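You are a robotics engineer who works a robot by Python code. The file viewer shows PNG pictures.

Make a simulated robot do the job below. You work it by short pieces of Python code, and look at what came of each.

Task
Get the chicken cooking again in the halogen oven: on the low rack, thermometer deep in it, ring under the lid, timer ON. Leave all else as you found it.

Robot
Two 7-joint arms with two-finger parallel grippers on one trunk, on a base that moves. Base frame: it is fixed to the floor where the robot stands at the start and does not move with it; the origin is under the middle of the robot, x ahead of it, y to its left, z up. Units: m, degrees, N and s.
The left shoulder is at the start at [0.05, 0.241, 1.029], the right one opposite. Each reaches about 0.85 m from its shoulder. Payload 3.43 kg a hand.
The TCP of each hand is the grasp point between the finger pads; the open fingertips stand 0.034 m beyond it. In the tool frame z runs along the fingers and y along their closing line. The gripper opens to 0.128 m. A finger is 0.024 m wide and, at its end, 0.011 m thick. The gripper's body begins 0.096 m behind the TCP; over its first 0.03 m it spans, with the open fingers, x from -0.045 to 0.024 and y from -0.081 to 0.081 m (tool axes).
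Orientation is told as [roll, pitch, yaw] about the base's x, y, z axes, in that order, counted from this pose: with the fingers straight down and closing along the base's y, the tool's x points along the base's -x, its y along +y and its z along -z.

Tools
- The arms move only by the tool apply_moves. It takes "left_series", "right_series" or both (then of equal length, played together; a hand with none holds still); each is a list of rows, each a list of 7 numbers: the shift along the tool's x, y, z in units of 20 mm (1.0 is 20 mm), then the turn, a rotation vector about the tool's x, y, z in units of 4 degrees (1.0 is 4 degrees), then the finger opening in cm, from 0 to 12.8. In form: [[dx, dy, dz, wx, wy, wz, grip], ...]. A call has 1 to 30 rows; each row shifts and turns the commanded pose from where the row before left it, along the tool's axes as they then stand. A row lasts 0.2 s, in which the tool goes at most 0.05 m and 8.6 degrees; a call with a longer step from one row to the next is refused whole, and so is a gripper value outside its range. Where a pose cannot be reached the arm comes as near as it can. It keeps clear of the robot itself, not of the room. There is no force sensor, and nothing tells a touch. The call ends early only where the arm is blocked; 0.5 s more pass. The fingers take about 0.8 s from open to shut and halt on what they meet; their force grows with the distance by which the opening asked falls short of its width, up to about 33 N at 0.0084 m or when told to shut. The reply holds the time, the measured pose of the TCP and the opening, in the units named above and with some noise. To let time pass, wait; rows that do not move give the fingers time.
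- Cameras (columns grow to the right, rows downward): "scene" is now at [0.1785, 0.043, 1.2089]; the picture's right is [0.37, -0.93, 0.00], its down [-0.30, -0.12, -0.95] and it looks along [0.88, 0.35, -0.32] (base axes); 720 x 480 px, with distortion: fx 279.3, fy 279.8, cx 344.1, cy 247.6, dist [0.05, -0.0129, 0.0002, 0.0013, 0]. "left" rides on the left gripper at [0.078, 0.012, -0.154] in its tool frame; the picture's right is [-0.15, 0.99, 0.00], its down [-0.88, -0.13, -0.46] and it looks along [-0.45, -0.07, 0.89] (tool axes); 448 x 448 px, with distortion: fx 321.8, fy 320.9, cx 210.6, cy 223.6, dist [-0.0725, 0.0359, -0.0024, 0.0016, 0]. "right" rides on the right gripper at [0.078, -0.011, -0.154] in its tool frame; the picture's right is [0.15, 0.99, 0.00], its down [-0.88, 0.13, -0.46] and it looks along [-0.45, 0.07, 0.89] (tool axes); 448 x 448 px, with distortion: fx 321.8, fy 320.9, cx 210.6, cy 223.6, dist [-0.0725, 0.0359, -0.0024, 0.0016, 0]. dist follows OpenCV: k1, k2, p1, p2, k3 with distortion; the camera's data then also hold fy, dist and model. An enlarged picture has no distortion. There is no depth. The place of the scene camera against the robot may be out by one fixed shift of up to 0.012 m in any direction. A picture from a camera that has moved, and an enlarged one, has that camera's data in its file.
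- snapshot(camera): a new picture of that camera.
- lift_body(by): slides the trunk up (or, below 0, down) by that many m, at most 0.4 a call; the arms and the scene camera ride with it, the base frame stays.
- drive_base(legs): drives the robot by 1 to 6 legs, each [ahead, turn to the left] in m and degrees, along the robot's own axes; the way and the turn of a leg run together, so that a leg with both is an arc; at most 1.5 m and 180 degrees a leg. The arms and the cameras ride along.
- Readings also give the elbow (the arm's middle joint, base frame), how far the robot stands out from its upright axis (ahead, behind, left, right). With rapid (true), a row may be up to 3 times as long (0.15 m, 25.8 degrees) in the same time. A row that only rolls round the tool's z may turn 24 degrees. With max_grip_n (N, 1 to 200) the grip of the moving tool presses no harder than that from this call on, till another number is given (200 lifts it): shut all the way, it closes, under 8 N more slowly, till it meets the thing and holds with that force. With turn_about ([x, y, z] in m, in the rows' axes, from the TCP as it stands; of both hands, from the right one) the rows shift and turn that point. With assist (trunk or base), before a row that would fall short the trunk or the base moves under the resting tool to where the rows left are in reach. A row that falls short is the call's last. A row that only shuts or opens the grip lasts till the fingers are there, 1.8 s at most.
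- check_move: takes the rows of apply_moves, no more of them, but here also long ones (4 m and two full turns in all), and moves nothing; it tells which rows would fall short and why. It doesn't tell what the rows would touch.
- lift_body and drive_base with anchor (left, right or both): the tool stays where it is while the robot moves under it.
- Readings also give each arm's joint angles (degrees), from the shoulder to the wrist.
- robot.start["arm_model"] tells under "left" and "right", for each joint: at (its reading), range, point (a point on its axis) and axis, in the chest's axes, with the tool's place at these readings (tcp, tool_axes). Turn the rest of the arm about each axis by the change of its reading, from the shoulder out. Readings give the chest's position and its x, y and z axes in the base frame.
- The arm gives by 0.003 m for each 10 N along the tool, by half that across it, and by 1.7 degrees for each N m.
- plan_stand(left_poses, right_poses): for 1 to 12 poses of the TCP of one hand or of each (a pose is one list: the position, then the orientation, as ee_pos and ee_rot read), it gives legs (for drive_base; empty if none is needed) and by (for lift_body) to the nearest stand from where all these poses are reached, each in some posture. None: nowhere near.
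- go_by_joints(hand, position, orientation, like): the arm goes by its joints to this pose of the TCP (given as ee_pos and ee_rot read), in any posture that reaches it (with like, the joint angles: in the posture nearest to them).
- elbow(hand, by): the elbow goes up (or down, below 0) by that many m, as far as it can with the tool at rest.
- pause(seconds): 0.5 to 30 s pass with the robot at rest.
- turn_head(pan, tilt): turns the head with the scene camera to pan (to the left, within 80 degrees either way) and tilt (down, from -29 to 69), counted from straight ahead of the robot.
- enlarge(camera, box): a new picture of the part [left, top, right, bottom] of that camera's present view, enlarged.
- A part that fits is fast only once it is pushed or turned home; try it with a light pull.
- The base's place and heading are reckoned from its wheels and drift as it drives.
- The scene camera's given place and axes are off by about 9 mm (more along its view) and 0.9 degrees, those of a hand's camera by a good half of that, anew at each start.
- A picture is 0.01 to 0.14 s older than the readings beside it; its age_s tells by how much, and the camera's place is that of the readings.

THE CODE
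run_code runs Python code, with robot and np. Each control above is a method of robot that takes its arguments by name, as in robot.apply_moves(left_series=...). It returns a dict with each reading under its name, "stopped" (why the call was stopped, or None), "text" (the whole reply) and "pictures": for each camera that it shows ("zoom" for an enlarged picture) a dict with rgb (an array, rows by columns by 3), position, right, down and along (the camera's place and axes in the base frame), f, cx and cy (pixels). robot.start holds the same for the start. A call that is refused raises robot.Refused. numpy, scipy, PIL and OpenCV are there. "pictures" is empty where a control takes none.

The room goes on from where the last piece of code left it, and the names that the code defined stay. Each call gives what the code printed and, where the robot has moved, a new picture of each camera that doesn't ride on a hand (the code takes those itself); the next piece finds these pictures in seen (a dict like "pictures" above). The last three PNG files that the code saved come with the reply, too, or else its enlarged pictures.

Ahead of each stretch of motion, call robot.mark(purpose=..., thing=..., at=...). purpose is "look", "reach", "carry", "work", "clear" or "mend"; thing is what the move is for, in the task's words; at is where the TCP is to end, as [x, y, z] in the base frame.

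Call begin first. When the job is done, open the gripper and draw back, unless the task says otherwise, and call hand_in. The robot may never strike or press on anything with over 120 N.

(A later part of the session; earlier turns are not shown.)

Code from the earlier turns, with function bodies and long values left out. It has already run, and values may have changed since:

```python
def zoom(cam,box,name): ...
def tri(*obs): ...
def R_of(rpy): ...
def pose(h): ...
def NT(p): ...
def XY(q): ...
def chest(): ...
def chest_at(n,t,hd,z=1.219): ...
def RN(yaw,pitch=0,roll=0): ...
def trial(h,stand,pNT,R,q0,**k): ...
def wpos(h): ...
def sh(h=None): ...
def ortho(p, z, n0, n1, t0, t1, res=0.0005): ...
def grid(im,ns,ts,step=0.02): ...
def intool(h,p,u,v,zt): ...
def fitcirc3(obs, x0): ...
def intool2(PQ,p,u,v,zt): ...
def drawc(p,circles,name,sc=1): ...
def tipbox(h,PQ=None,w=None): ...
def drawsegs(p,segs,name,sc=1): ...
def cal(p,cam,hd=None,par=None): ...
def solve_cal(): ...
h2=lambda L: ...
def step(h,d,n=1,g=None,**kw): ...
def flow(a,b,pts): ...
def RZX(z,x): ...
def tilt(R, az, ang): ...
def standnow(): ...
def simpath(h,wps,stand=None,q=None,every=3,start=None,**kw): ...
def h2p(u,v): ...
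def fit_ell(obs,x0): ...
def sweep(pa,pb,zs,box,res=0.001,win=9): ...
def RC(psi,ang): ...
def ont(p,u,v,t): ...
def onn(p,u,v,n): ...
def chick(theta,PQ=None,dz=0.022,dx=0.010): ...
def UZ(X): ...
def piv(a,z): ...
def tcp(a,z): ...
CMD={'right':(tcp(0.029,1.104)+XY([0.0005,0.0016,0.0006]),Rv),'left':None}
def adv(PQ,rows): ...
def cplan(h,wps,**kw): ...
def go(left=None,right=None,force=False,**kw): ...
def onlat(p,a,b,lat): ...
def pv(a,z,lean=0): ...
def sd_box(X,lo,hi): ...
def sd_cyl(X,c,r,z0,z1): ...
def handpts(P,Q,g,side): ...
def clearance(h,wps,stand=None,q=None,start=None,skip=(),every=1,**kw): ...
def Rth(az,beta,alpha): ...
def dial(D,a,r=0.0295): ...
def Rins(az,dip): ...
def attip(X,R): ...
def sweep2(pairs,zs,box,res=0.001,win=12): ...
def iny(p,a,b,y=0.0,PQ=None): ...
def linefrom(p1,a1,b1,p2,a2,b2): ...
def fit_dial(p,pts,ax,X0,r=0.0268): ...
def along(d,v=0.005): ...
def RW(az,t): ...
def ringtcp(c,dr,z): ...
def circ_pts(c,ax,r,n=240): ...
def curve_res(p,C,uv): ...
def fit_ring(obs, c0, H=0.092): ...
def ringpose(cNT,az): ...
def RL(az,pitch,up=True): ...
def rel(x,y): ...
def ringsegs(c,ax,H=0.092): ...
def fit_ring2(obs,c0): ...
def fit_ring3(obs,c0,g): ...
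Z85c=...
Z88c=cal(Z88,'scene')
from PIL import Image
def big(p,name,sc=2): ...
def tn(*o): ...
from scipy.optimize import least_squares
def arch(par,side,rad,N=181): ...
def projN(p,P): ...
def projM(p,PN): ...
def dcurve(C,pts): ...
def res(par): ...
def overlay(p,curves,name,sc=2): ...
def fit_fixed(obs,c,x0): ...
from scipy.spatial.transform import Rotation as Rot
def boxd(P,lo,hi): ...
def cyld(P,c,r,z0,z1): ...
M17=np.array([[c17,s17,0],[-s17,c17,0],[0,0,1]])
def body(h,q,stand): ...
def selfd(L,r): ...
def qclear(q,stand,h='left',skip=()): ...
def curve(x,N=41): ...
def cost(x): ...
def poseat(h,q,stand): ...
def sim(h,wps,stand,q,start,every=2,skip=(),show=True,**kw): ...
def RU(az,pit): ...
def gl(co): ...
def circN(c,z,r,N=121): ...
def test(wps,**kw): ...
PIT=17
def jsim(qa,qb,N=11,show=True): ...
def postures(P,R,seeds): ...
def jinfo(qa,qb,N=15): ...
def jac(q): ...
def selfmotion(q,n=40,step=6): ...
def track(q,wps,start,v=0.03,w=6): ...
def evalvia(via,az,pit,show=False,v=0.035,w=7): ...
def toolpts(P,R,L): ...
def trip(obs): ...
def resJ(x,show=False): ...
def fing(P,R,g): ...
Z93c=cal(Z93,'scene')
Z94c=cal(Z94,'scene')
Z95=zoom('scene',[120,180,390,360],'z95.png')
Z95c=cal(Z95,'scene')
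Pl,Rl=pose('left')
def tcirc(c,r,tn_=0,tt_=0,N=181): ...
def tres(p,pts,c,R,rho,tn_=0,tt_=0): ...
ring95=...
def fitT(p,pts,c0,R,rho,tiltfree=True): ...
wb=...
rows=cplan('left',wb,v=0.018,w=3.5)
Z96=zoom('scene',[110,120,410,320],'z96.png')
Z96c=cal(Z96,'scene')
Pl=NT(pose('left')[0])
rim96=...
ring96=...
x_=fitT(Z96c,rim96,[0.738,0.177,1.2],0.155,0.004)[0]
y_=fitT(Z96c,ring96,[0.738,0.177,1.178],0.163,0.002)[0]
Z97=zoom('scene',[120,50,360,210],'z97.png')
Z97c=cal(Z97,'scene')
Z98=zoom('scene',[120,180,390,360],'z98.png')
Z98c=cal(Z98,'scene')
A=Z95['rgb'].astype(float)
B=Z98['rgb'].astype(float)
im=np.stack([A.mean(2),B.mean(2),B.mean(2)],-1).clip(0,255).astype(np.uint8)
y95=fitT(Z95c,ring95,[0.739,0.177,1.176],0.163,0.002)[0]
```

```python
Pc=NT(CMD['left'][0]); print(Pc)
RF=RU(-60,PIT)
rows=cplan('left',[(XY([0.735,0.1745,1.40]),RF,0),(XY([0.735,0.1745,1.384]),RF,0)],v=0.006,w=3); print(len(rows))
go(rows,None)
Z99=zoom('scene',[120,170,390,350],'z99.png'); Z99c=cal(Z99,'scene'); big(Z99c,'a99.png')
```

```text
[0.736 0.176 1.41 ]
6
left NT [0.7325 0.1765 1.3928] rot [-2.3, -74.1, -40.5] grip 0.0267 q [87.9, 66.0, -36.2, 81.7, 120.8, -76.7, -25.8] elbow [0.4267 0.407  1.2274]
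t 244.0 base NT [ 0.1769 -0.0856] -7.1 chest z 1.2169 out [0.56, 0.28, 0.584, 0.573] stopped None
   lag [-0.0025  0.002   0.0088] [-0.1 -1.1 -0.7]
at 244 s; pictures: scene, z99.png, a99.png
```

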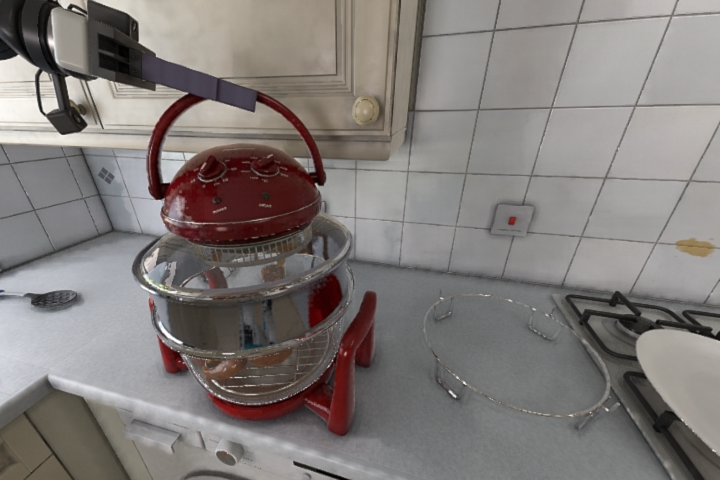

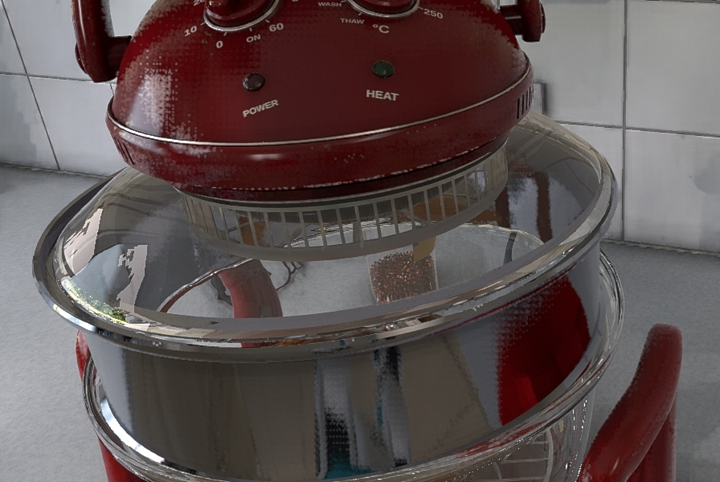

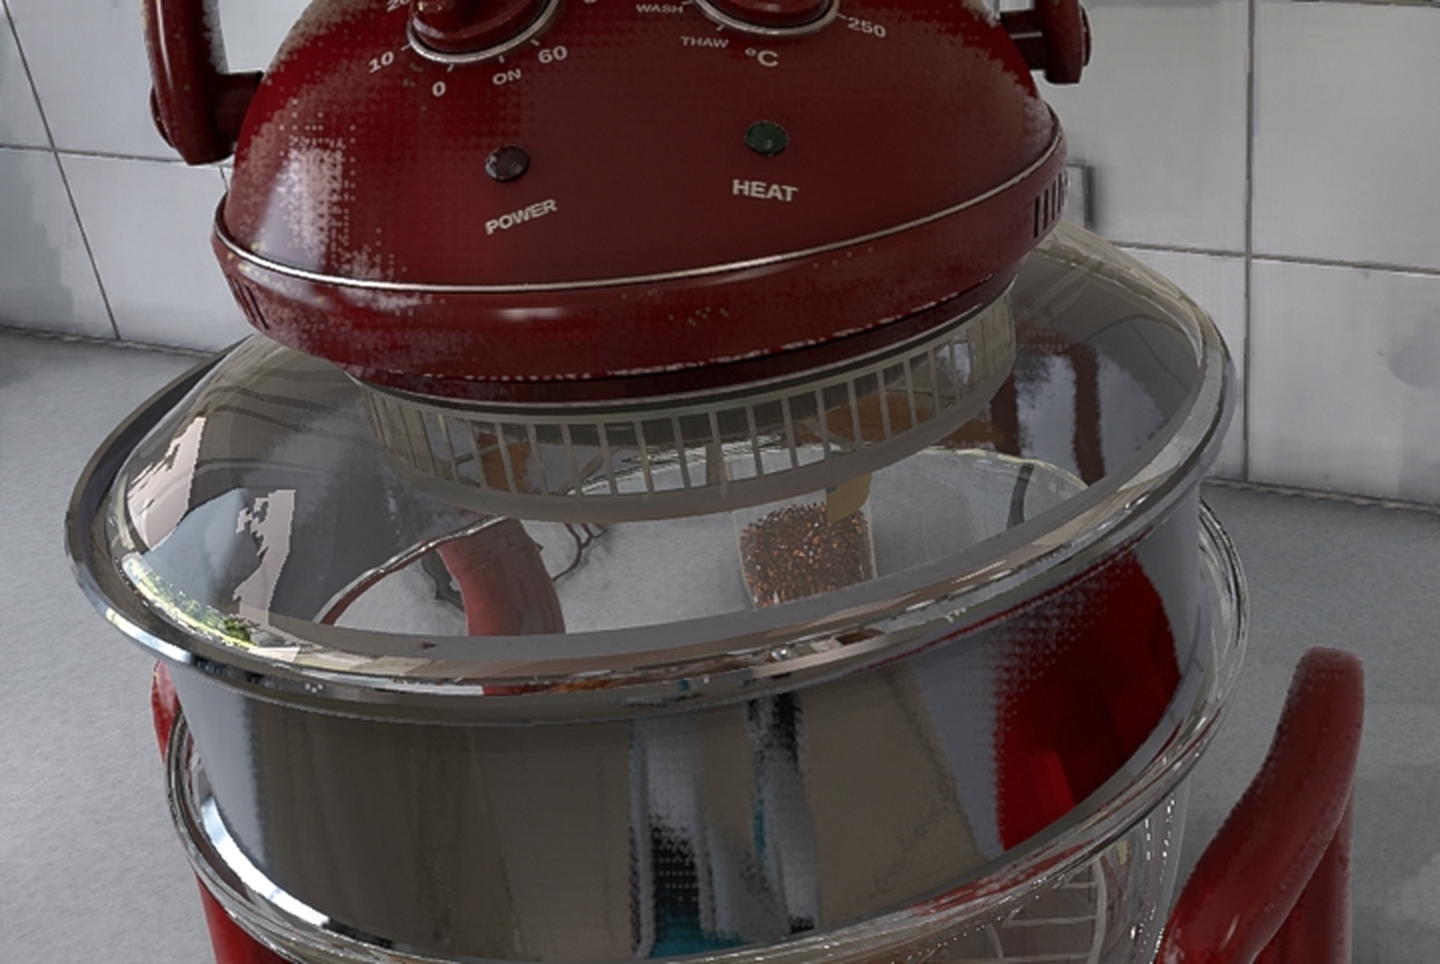

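```python
Z100=zoom('scene',[120,200,260,320],'z100.png'); Z100c=cal(Z100,'scene'); big(Z100c,'a100.png')
Z101=zoom('scene',[250,190,380,310],'z101.png'); Z101c=cal(Z101,'scene'); big(Z101c,'a101.png')
Z102=zoom('scene',[120,50,360,210],'z102.png'); Z102c=cal(Z102,'scene'); big(Z102c,'a102.png')
big(Z100c,'a100.png');big(Z101c,'a101.png')
print(Z100['rgb'].shape,Z101['rgb'].shape)
```

```text
(482, 720, 3) (482, 720, 3)
at 244 s; pictures: a102.png, a100.png, a101.png
```

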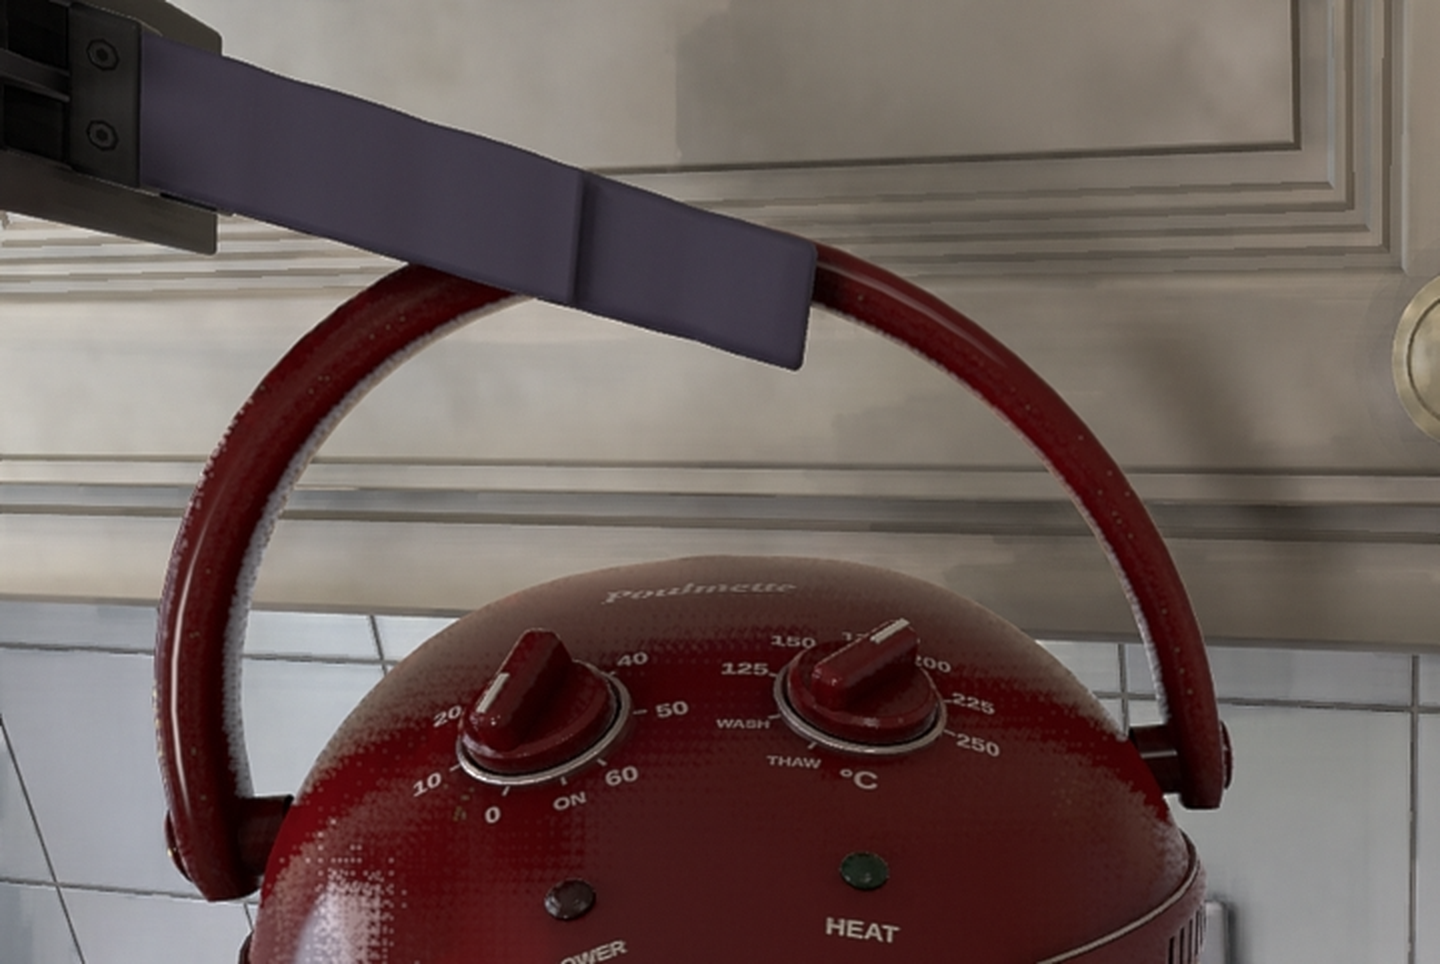

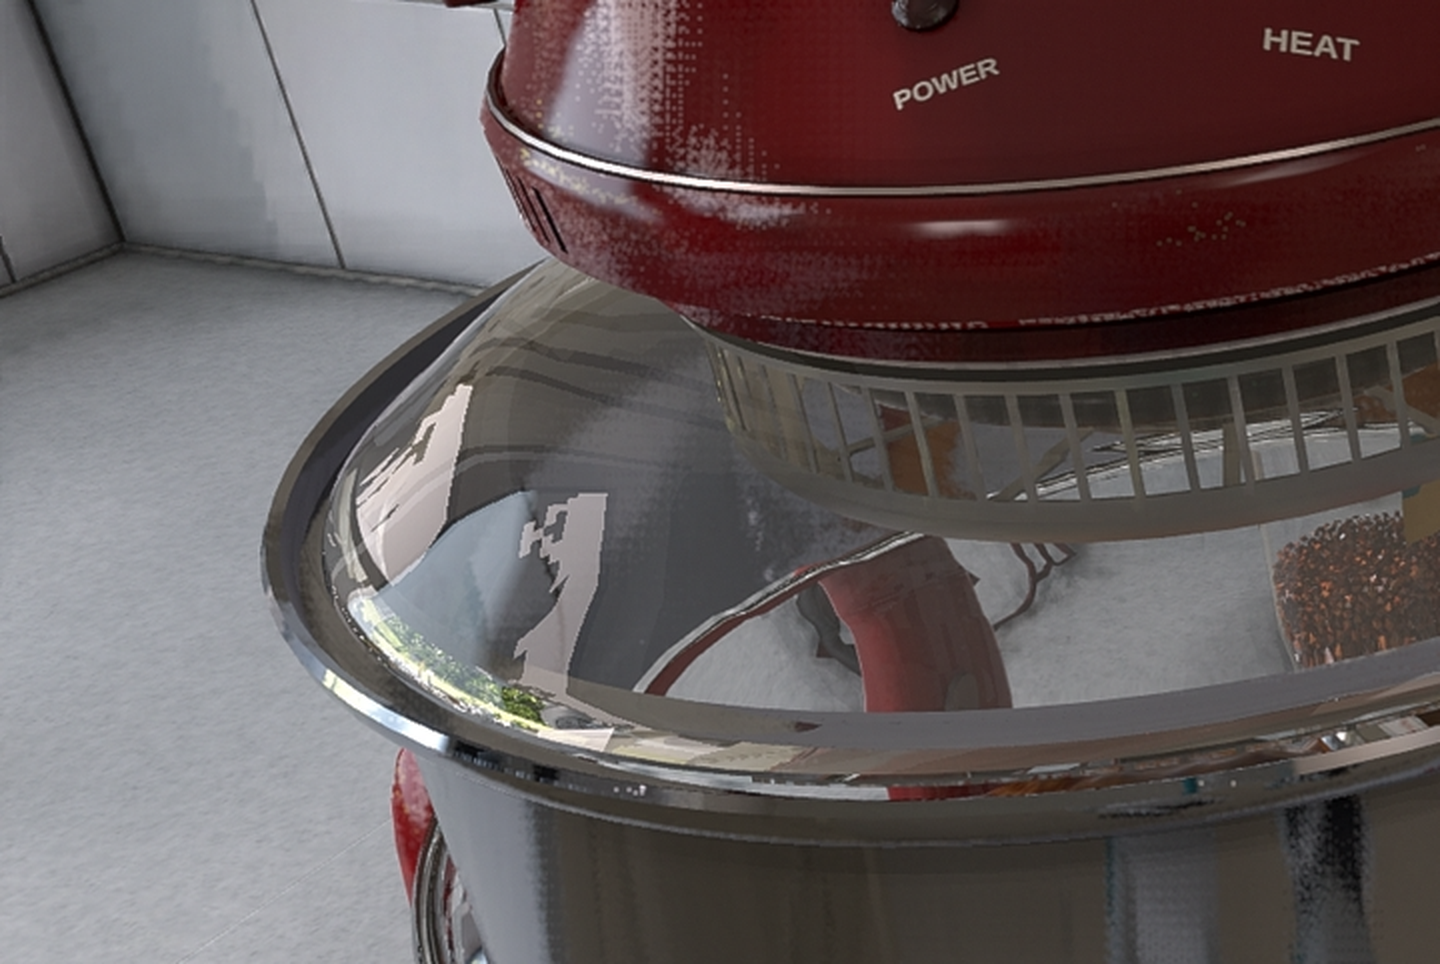

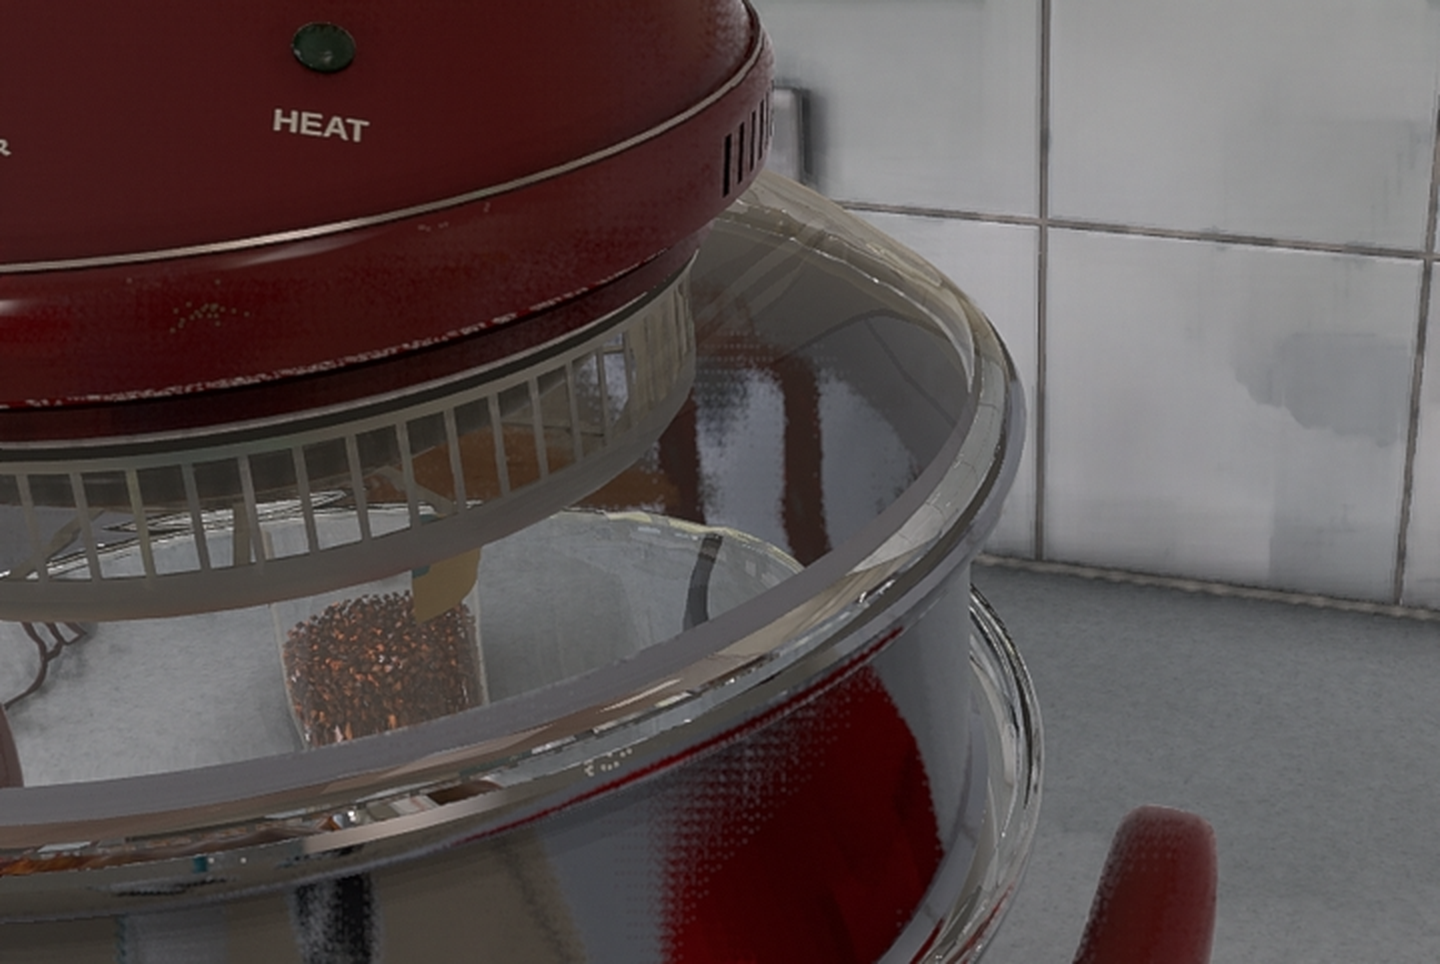

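```python
def camT(p,Pn,Rn,Pg=XY([0.8561,-0.2757,1.1781]),Rg=R_of([-0.2,-73.2,16.2])):
    M=Rg@Rn.T; q=dict(p); q['position']=Pg+M@(p['position']-Pn)
    for k in ('right','down','along'): q[k]=M@p[k]
    return q
V93=camT(Z93c,XY([0.745,-0.125,1.424]),Rl); V94=camT(Z94c,XY([0.745,-0.125,1.424]),Rl)
V97=camT(Z97c,XY([0.7352,0.1757,1.4085]),R_of([-1.4,-72.6,-41.4]))
FE={'POWER':[(V93,929,776),(V97,534,805),(Z88c,1024,551)],'HEAT':[(V93,1198,706),(V97,838,788),(Z88c,932,445)],
    '0':[(V93,609,613),(V97,459,718),(Z88c,963,553)],'10':[(V93,369,559),(V97,393,687),(Z88c,925,581)],'20':[(V93,230,422),(V97,417,622),(Z88c,847,546)],
    'ON':[(V93,734,580),(V97,538,707)],'60':[(V93,763,528),(V97,592,684)],'cap':[(V94,337,236),(Z88c,776,880),(Z85c,1145,566)]}
LF={}
for k,ob in FE.items():
    X,e=tri(*[(p,*h2p(u,v)) for p,u,v in ob]); LF[k]=NT(X); print(k,LF[k].round(4),np.round(e,4))
# pivot bottoms: on the lid's pivot line, from the hanging view
def on_plane_t(p,u,v,t): return NT(ont(p,u,v,t))
LF['pl']=on_plane_t(V97,*h2p(178,808),-0.281); LF['pr']=on_plane_t(V97,*h2p(1190,752),-0.287); print(LF['pl'],LF['pr'])
# exact points for the reference view
REF={'POWER':(534,805),'HEAT':(838,788),'0':(459,718),'10':(393,687),'ON':(538,707),'60':(592,684),'pl':(178,808),'pr':(1190,752)}
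NOW={'POWER':(570,899),'HEAT':(864,871),'0':(492,814),'10':(427,785),'ON':(570,801),'60':(621,775),'pl':(215,899),'pr':(1200,807)}
LM={k:on_plane_t(V97,*h2p(*REF[k]),LF[k][1]) for k in REF}
C0=np.array([0.857,-0.2755,0.965])
def lidpose(p,obs,x0):
    def f_(x):
        Rm=Rot.from_rotvec(np.radians([x[4],-x[3],0])).as_matrix()@Rot.from_euler('z',x[5],degrees=True).as_matrix()
        P3=np.array([x[:3]+Rm@(LM[k]-C0) for k in obs]); return (projM(p,P3)-np.array(h2(list(obs.values())))).ravel()
    s=least_squares(f_,x0,x_scale=[.001]*3+[.3]*3); return s.x.round(4),round(float(np.sqrt(np.mean(s.fun**2))),2)
print('hang',lidpose(Z97c,REF,[0.737,0.178,1.2,0,0,-58]))
print('now ',lidpose(Z102c,NOW,[0.737,0.178,1.18,0,0,-58]))
ring99=h2([(65,535),(72,580),(100,622),(150,662),(220,695),(310,716),(420,726),(520,724),(640,713),(760,692),(880,660),(1000,614),(1100,561),(1180,498),(1225,438),(1238,390),(1230,345),(75,490),(110,440),(160,395),(210,360)])
print('ring',fitT(Z99c,ring99,[0.738,0.177,1.178],0.163,0.002))
```

```text
POWER [ 0.8242 -0.375   1.0654] [0.0016 0.0012 0.0022]
HEAT [ 0.8785 -0.3757  1.065 ] [0.0016 0.0015 0.0026]
0 [ 0.8105 -0.3507  1.0777] [0.0013 0.0012 0.002 ]
10 [ 0.7971 -0.3346  1.0816] [0.0014 0.0012 0.002 ]
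20 [ 0.8005 -0.3161  1.0918] [0.001  0.0009 0.0015]
ON [ 0.8255 -0.3552  1.0806] [0.0005 0.0005]
60 [ 0.8355 -0.352   1.0839] [0.0004 0.0004]
cap [ 0.7338 -0.2738  1.0613] [0.0016 0.0012 0.0005]
[ 0.6228 -0.4842  1.0507] [ 0.8409 -0.5572  1.0513]
hang (array([  0.742 ,   0.2078,   1.3212, 147.6681,  54.9659, 121.6578]), 295.3)
now  (array([  0.7382,   0.2052,   1.3041, 142.7315,  62.0926, 127.9957]), 289.93)
ring (array([ 0.7333,  0.1782,  1.1803,  1.1692, -0.2398]), 0.36)
at 244 s; pictures: none, as the robot has not moved
```

```python
def rayN(p,u,v):
    d=p['right']*(u-p['cx'])/p['f']+p['down']*(v-p['cy'])/p['f']+p['along']; return NT(p['position']),M17@(d/np.linalg.norm(d))
def on_plane_t(p,u,v,t):
    o,d=rayN(p,u,v); return o+d*(t-o[1])/d[1]
LF['pl']=on_plane_t(V97,*h2p(178,808),-0.279); LF['pr']=on_plane_t(V97,*h2p(1190,752),-0.285); print(LF['pl'],LF['pr'])
LM={k:on_plane_t(V97,*h2p(*REF[k]),LF[k][1]) for k in REF}
print('hang',lidpose(Z97c,REF,[0.737,0.178,1.2,0,0,-58]))
print('now ',lidpose(Z102c,NOW,[0.737,0.178,1.18,0,0,-58]))
Z103=zoom('scene',[120,180,390,360],'z103.png'); Z103c=cal(Z103,'scene')
def diff(a,b,name):
    A=a['rgb'].astype(float);B=b['rgb'].astype(float)
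    im=np.stack([A.mean(2),B.mean(2),B.mean(2)],-1).clip(0,255).astype(np.uint8)
    Image.fromarray(im).resize((im.shape[1]*2,im.shape[0]*2),Image.LANCZOS).save(name)
diff(Z98,Z103,'diff.png')
```

```text
[ 0.7365 -0.279   1.0503] [ 0.9675 -0.285   1.0509]
hang (array([  0.7336,   0.1763,   1.1954,  -0.6116,   0.3323, -58.747 ]), 0.0)
now  (array([  0.7347,   0.1719,   1.1787,   0.0831,  -1.105 , -58.1283]), 0.27)
at 244 s; pictures: z103.png, diff.png
```

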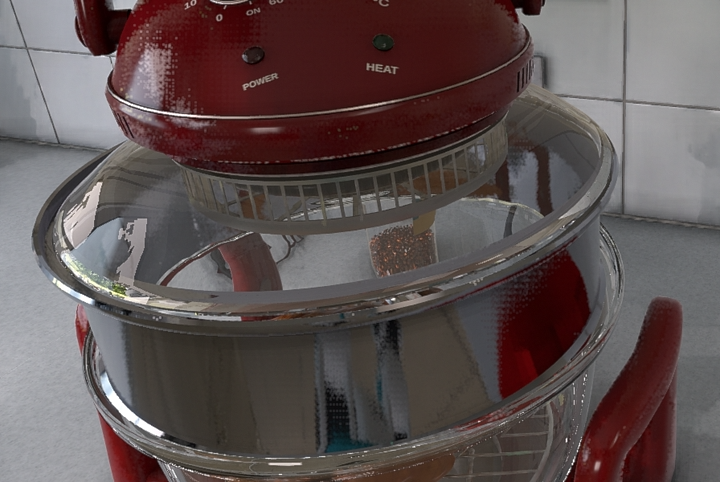

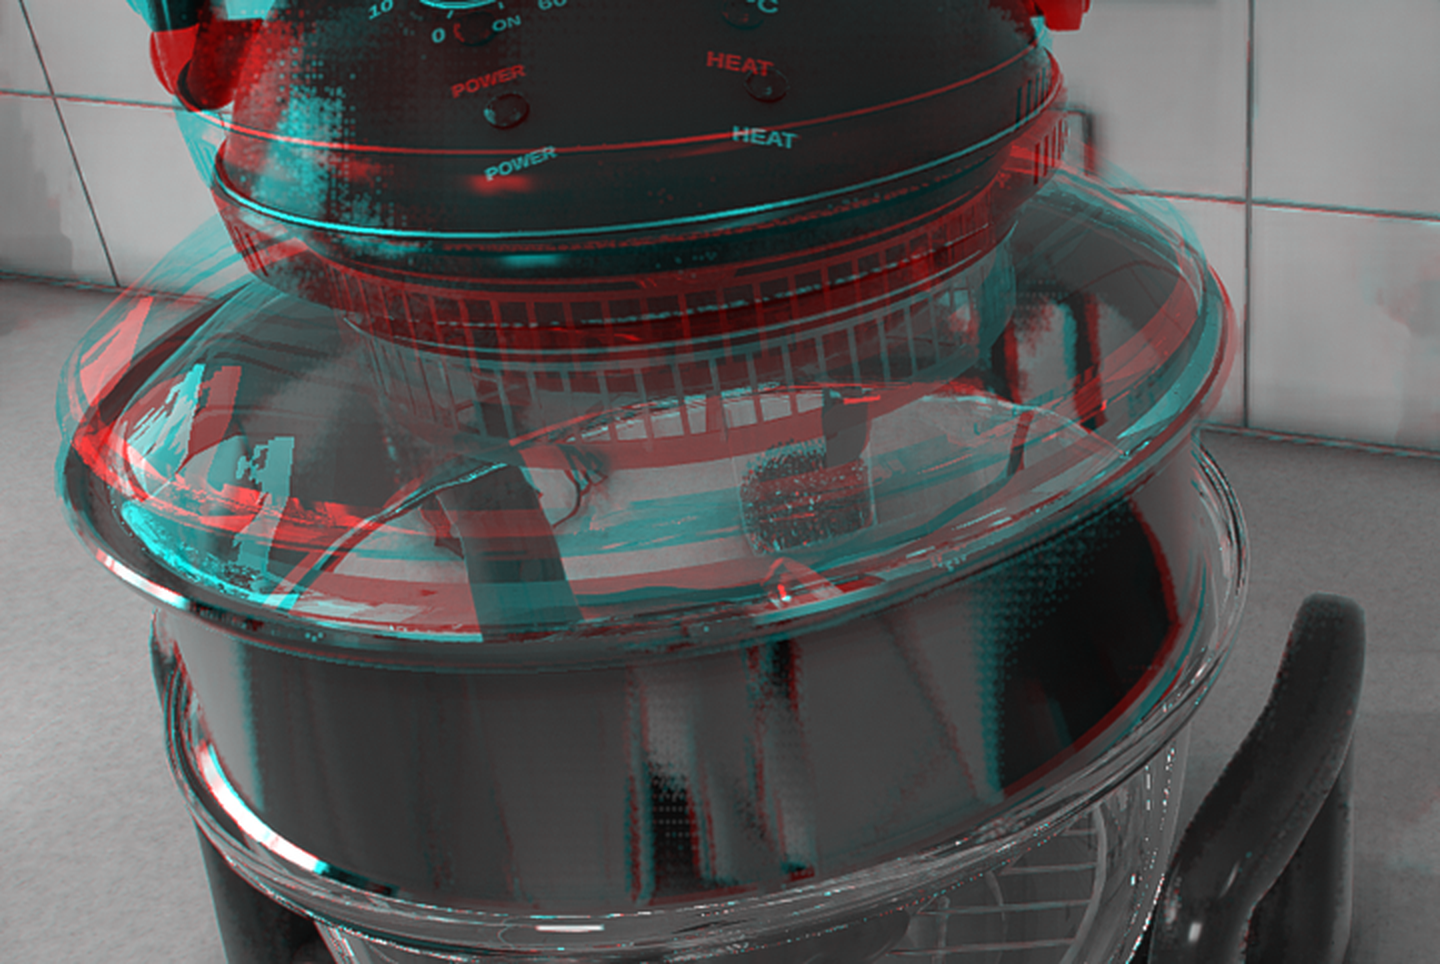

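```python
ax=XY([-np.sin(np.radians(100)),np.cos(np.radians(100)),0.]); Rt=Rot.from_rotvec(np.array(ax)*np.radians(1.5)).as_matrix()
print('up leans to',NT(Rt@np.array([0,0,1.])))
RT=Rt@RF
def rowsto(h,poses,start=None):
    P,R=start if start is not None else (CMD[h] if CMD[h] is not None else pose(h))[:2]; out=[]
    for P2,R2,g,n in poses:
        for i in range(n):
            f_=1/(n-i); Pn=P+(np.array(P2)-P)*f_; dR=Rot.from_matrix(R.T@R2).as_rotvec()*f_
            out.append([float(x) for x in np.r_[R.T@(Pn-P)/0.02,np.degrees(dR)/4,g]]); P=Pn; R=R@Rot.from_rotvec(dR).as_matrix()
    return out
robot.mark(purpose='work',thing='lid',at=[float(x) for x in XY([0.7374,0.179,1.3865])])
rows=rowsto('left',[(XY([0.7353,0.1768,1.396]),RT,0,3),(XY([0.7361,0.1864,1.396]),RT,0,4),(XY([0.7372,0.1805,1.3885]),RF,0,5)])
go(rows,None)
Z104=zoom('scene',[120,180,390,360],'z104.png'); Z104c=cal(Z104,'scene'); big(Z104c,'a104.png')
Z105=zoom('scene',[120,50,360,210],'z105.png'); Z105c=cal(Z105,'scene'); big(Z105c,'a105.png')
```

```text
up leans to [-0.0045  0.0258  0.9997]
left NT [0.7345 0.1805 1.3877] rot [0.2, -72.9, -43.2] grip 0.0267 q [88.1, 65.5, -36.0, 80.7, 120.0, -78.3, -26.9] elbow [0.4278 0.4084 1.2276]
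t 246.7 base NT [ 0.1769 -0.0856] -7.1 chest z 1.2167 out [0.562, 0.28, 0.583, 0.573] stopped None
   lag [-0.0027 -0.     -0.0008] [-0.   0.1  0.1]
at 247 s; pictures: scene, a104.png, z105.png, a105.png
```

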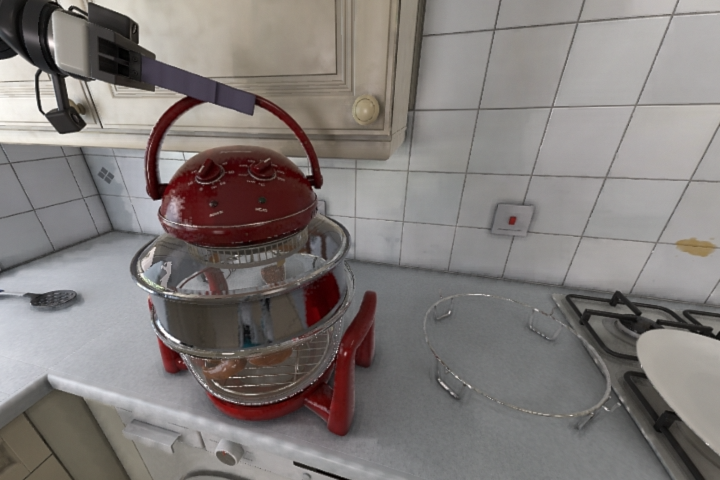

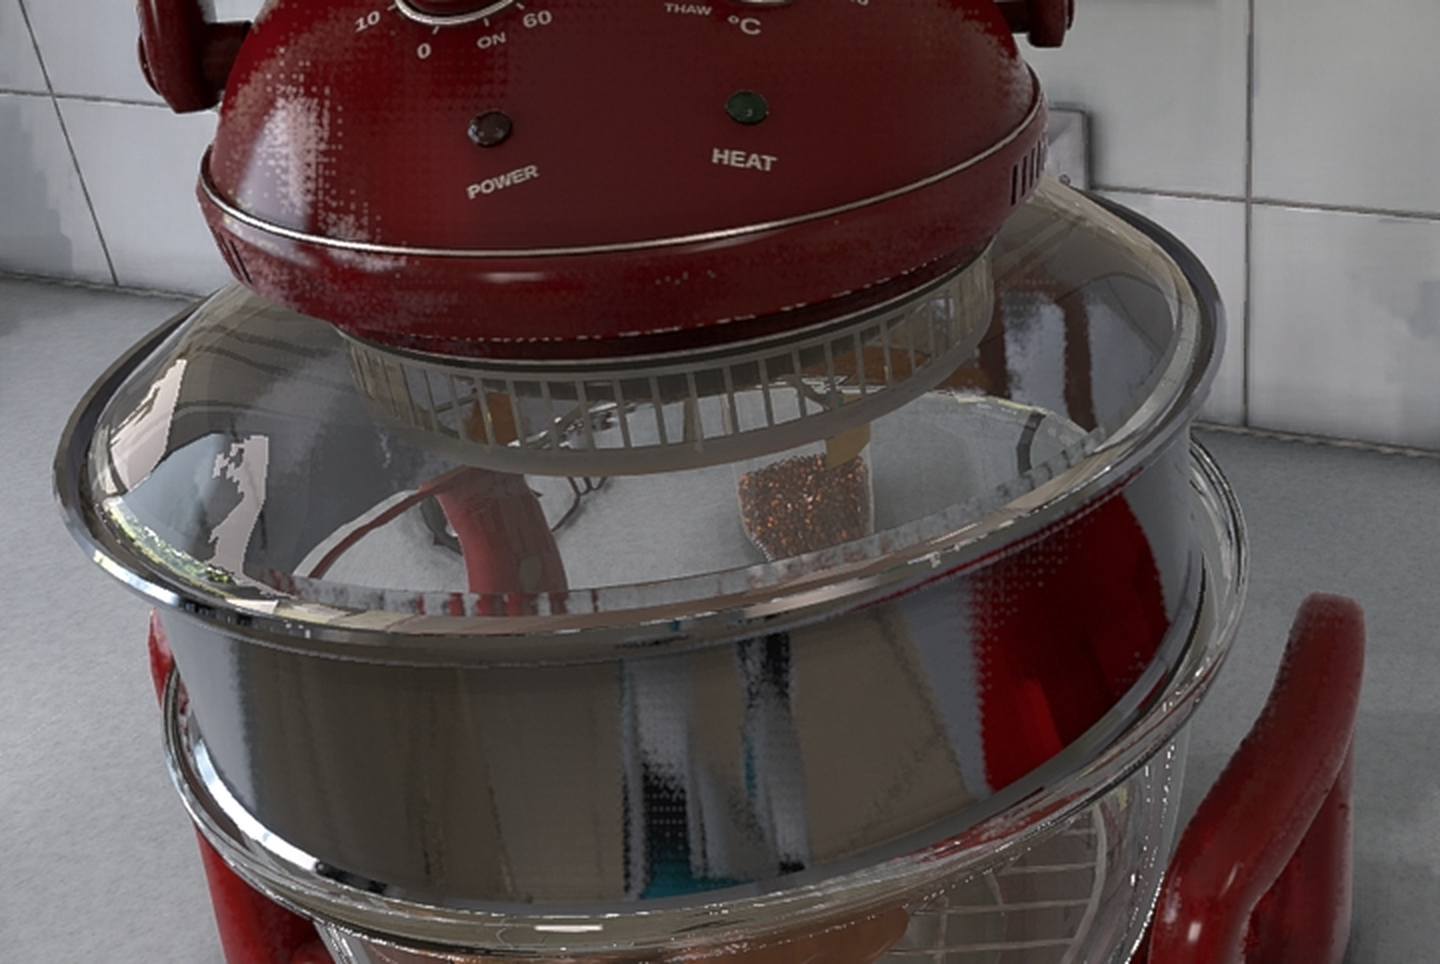

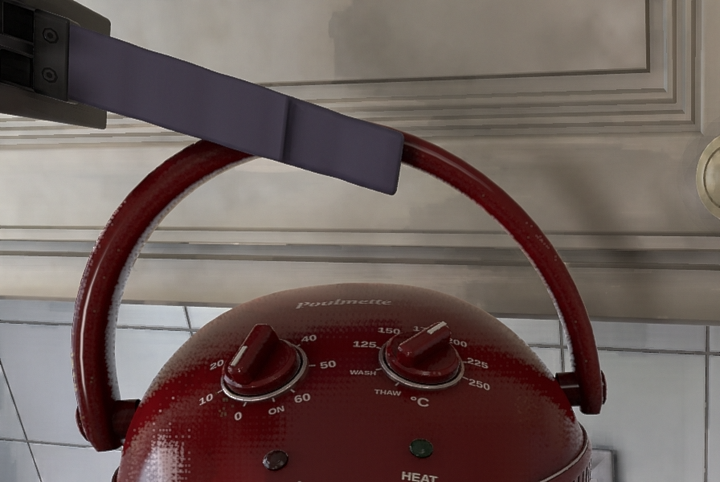

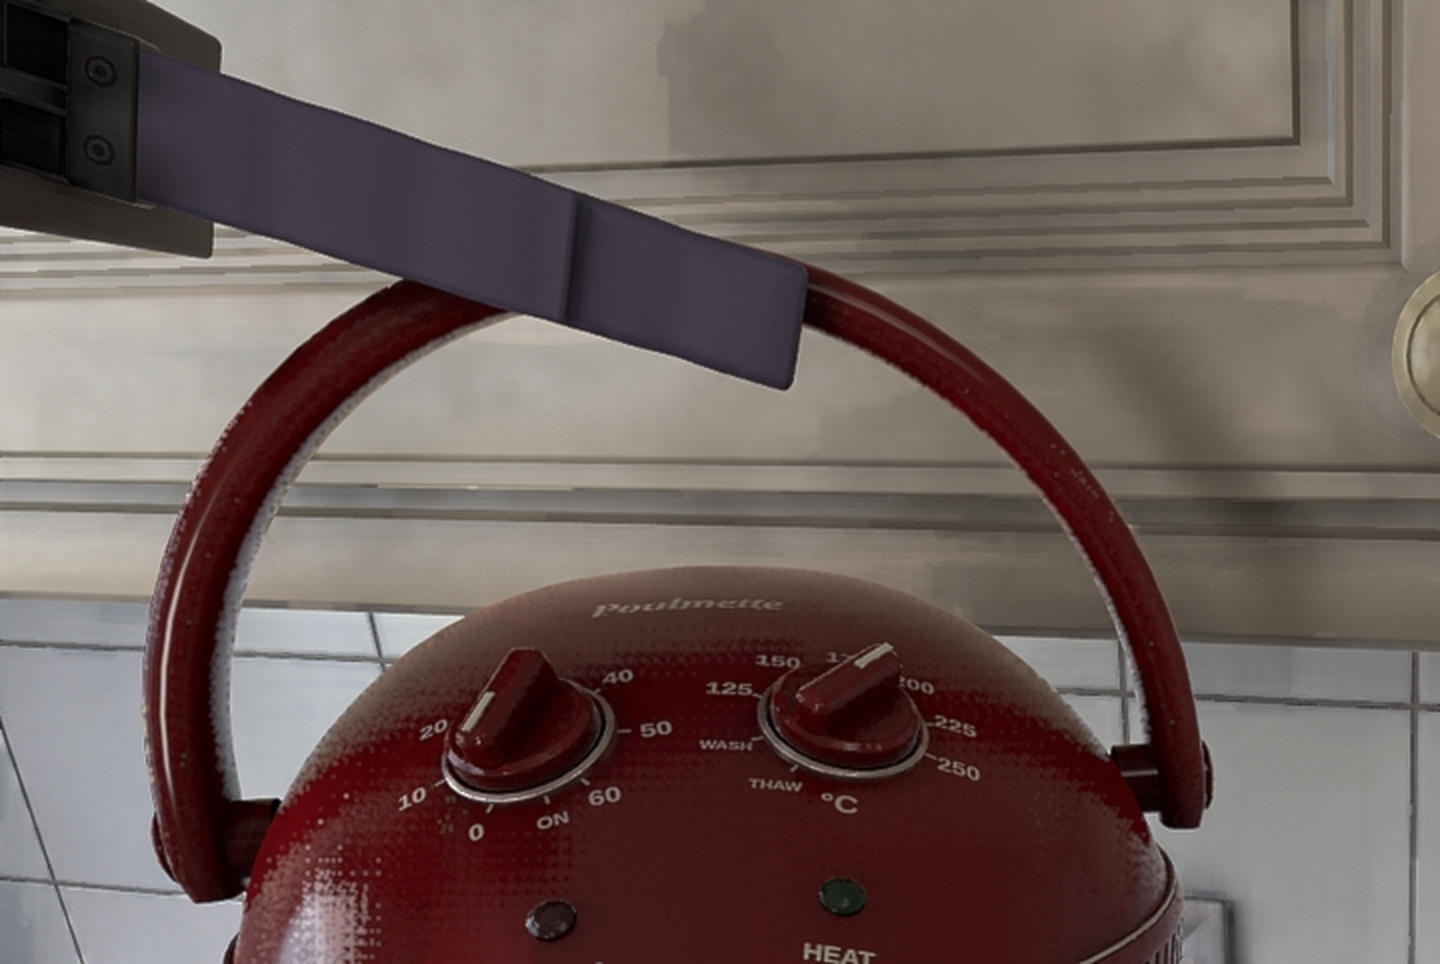

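```python
N105={'POWER':(551,919),'HEAT':(842,897),'0':(476,832),'10':(412,799),'ON':(553,820),'60':(604,795),'pl':(201,902),'pr':(1183,828)}
print('before',lidpose(Z105c,N105,[0.737,0.178,1.18,0,0,-58]))
go(rowsto('left',[(XY([0.7365,0.1805,1.383]),RF,0,3)]),None)
Z106=zoom('scene',[120,70,360,230],'z106.png'); Z106c=cal(Z106,'scene')
import cv2
def trackpts(pa,pb,obs,win=14,rad=40):
    out={}
    A=cv2.cvtColor(pa['rgb'],cv2.COLOR_RGB2GRAY);B=cv2.cvtColor(pb['rgb'],cv2.COLOR_RGB2GRAY)
    for k,(u2,v2) in obs.items():
        u,v=h2p(u2,v2); o,d=rayN(pa,u,v); g=projM(pb,(o+d*0.36)[None])[0]
        T=cv2.getRectSubPix(A,(2*win+1,2*win+1),(float(u),float(v))); S_=cv2.getRectSubPix(B,(2*(win+rad)+1,)*2,(float(g[0]),float(g[1])))
        m=cv2.matchTemplate(S_,T,cv2.TM_CCOEFF_NORMED); _,mx,_,(x,y)=cv2.minMaxLoc(m)
        if mx<0.7 or not(0<x<2*rad and 0<y<2*rad): continue
        dx=(m[y,x-1]-m[y,x+1])/(2*(m[y,x-1]-2*m[y,x]+m[y,x+1])); dy=(m[y-1,x]-m[y+1,x])/(2*(m[y-1,x]-2*m[y,x]+m[y+1,x]))
        out[k]=((g[0]+x+dx-rad)*2+0.5,(g[1]+y+dy-rad)*2+0.5)
    return out
for nm_,p_ in (('102',Z102c),('105',Z105c),('106',Z106c)):
    ob=trackpts(Z97c,p_,REF,rad=70); print(nm_,len(ob),lidpose(p_,ob,[0.737,0.178,1.18,0,0,-58]))
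Z107=zoom('scene',[120,180,390,360],'z107.png'); Z107c=cal(Z107,'scene'); big(Z107c,'a107.png')
```

```text
before (array([  0.7365,   0.1795,   1.1741,   0.2065,   0.2581, -58.5524]), 0.3)
left NT [0.7342 0.18   1.3872] rot [0.4, -73.0, -43.4] grip 0.0267 q [88.5, 66.1, -37.3, 80.6, 120.8, -77.8, -27.4] elbow [0.4287 0.4082 1.2319]
t 247.5 base NT [ 0.1769 -0.0857] -7.1 chest z 1.2164 out [0.562, 0.28, 0.583, 0.573] stopped None
   lag [-0.0023 -0.0005  0.0042] [-0.  -0.   0.1]
102 8 (array([  0.7334,   0.1705,   1.1789,  -0.0701,  -1.1741, -58.3992]), 0.13)
105 8 (array([  0.7365,   0.1791,   1.1745,   0.3351,   0.2978, -58.7317]), 0.11)
106 8 (array([  0.7364,   0.1793,   1.1741,   0.4338,   0.4732, -58.7295]), 0.15)
at 248 s; pictures: scene, z106.png, z107.png, a107.png
```

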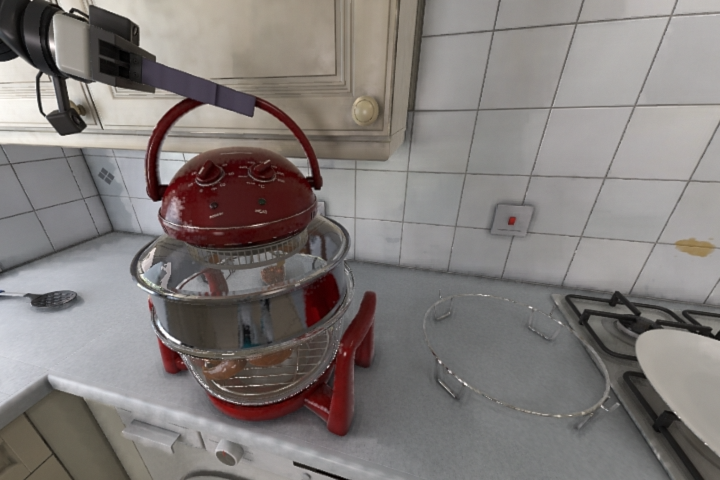

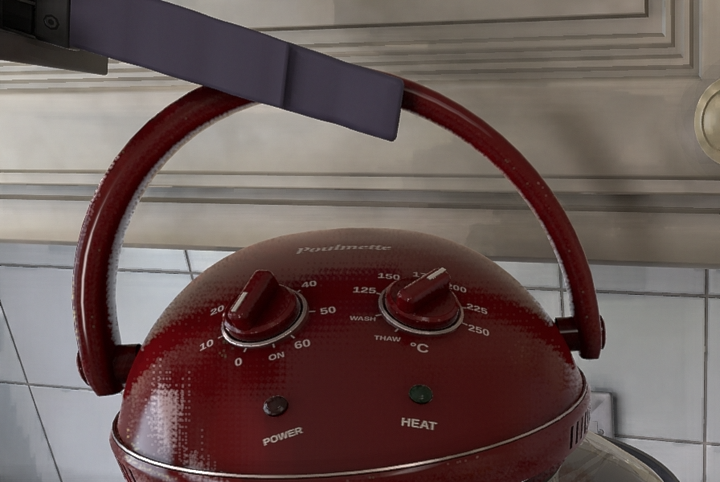

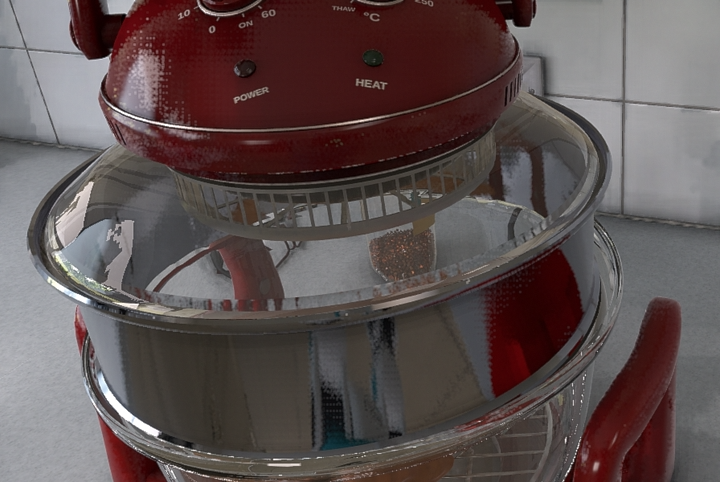

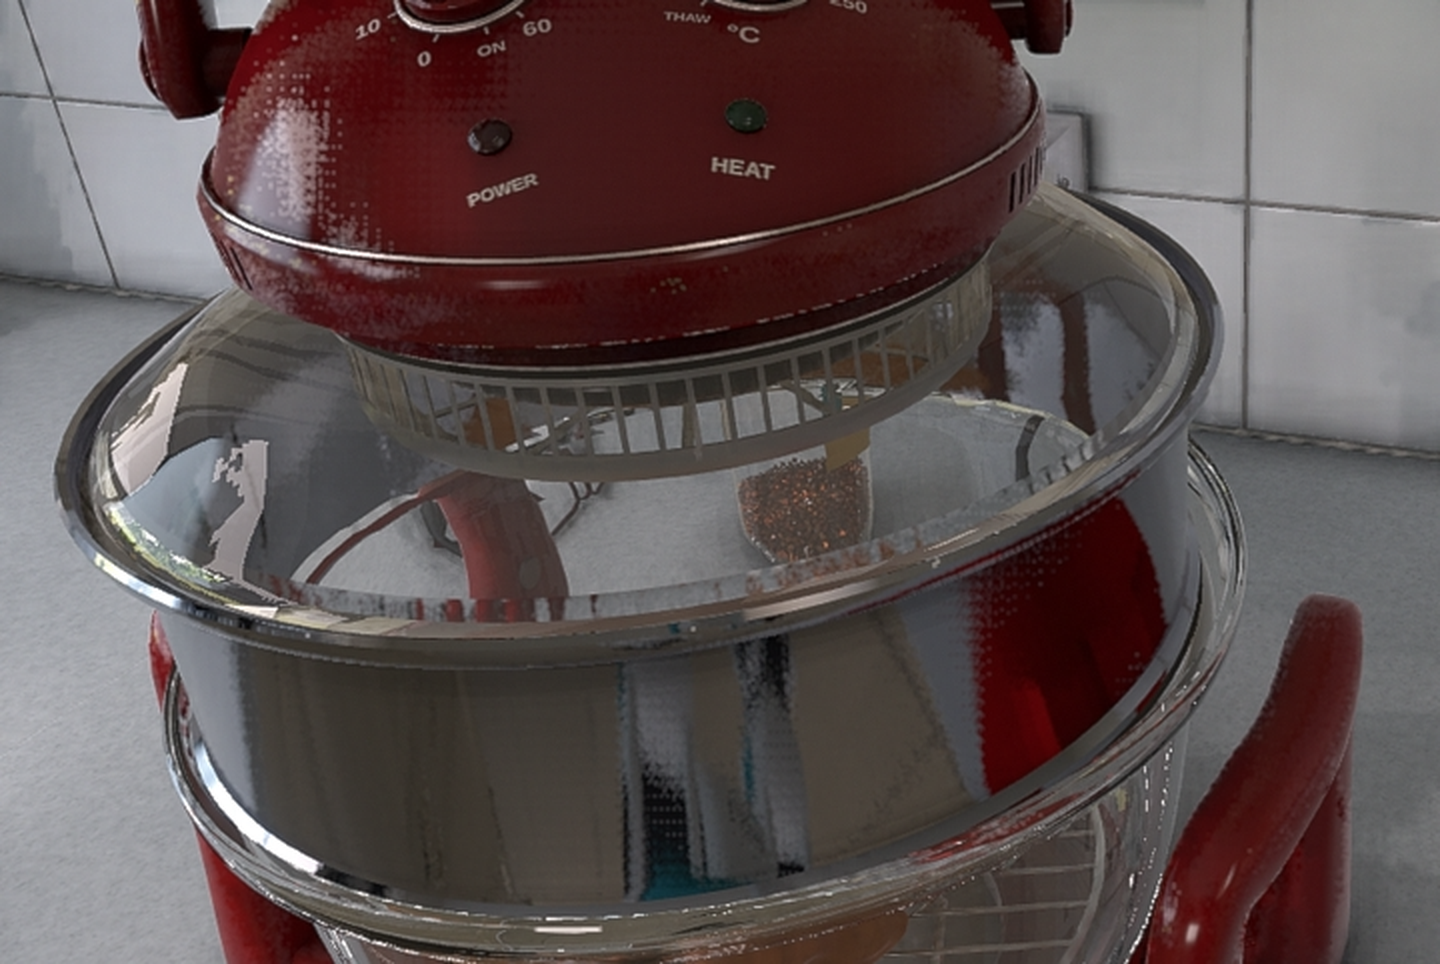

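```python
PV=np.array([0.7350,0.1800,1.2705]); AZ=-60.2
aa=np.array([np.cos(np.radians(AZ)),np.sin(np.radians(AZ)),0]); rr=np.array([-aa[1],aa[0],0]); kk=np.array([0,0,1.])
def LP(a,r,k): return PV+a*aa+r*rr+k*kk
robot.mark(purpose='work',thing='lid handle',at=[float(x) for x in XY(LP(-0.04,0.112,0.035))])
rows=rowsto('left',[(XY(LP(0,0,0.1165)),RF,3.6,2),(XY(LP(0,0,0.1165)),RF,3.6,1),(XY(LP(-0.003,0.0165,0.1165)),RF,3.6,4)])
go(rows,None)
Z108=zoom('scene',[120,70,360,230],'z108.png'); Z108c=cal(Z108,'scene')
ob=trackpts(Z97c,Z108c,{k:v for k,v in REF.items()},rad=70); print(len(ob),lidpose(Z108c,ob,[0.737,0.178,1.18,0,0,-58]))
diff(Z106,Z108,'diff.png')
L7z=zoom('left',[60,60,360,360],'l7z.png')
```

```text
left NT [0.7454 0.19   1.386 ] rot [0.4, -73.1, -43.4] grip 0.0362 q [89.0, 64.5, -37.2, 76.3, 120.1, -79.7, -30.1] elbow [0.4341 0.4019 1.2315]
t 250.0 base NT [ 0.1769 -0.0856] -7.1 chest z 1.2175 out [0.575, 0.28, 0.583, 0.573] stopped None
   lag [-0.0024 -0.0008 -0.001 ] [-0.  -0.1  0.1]
8 (array([  0.7362,   0.1797,   1.1746,   0.6788,   0.6705, -58.6548]), 0.23)
at 250 s; pictures: scene, z108.png, diff.png, l7z.png
```

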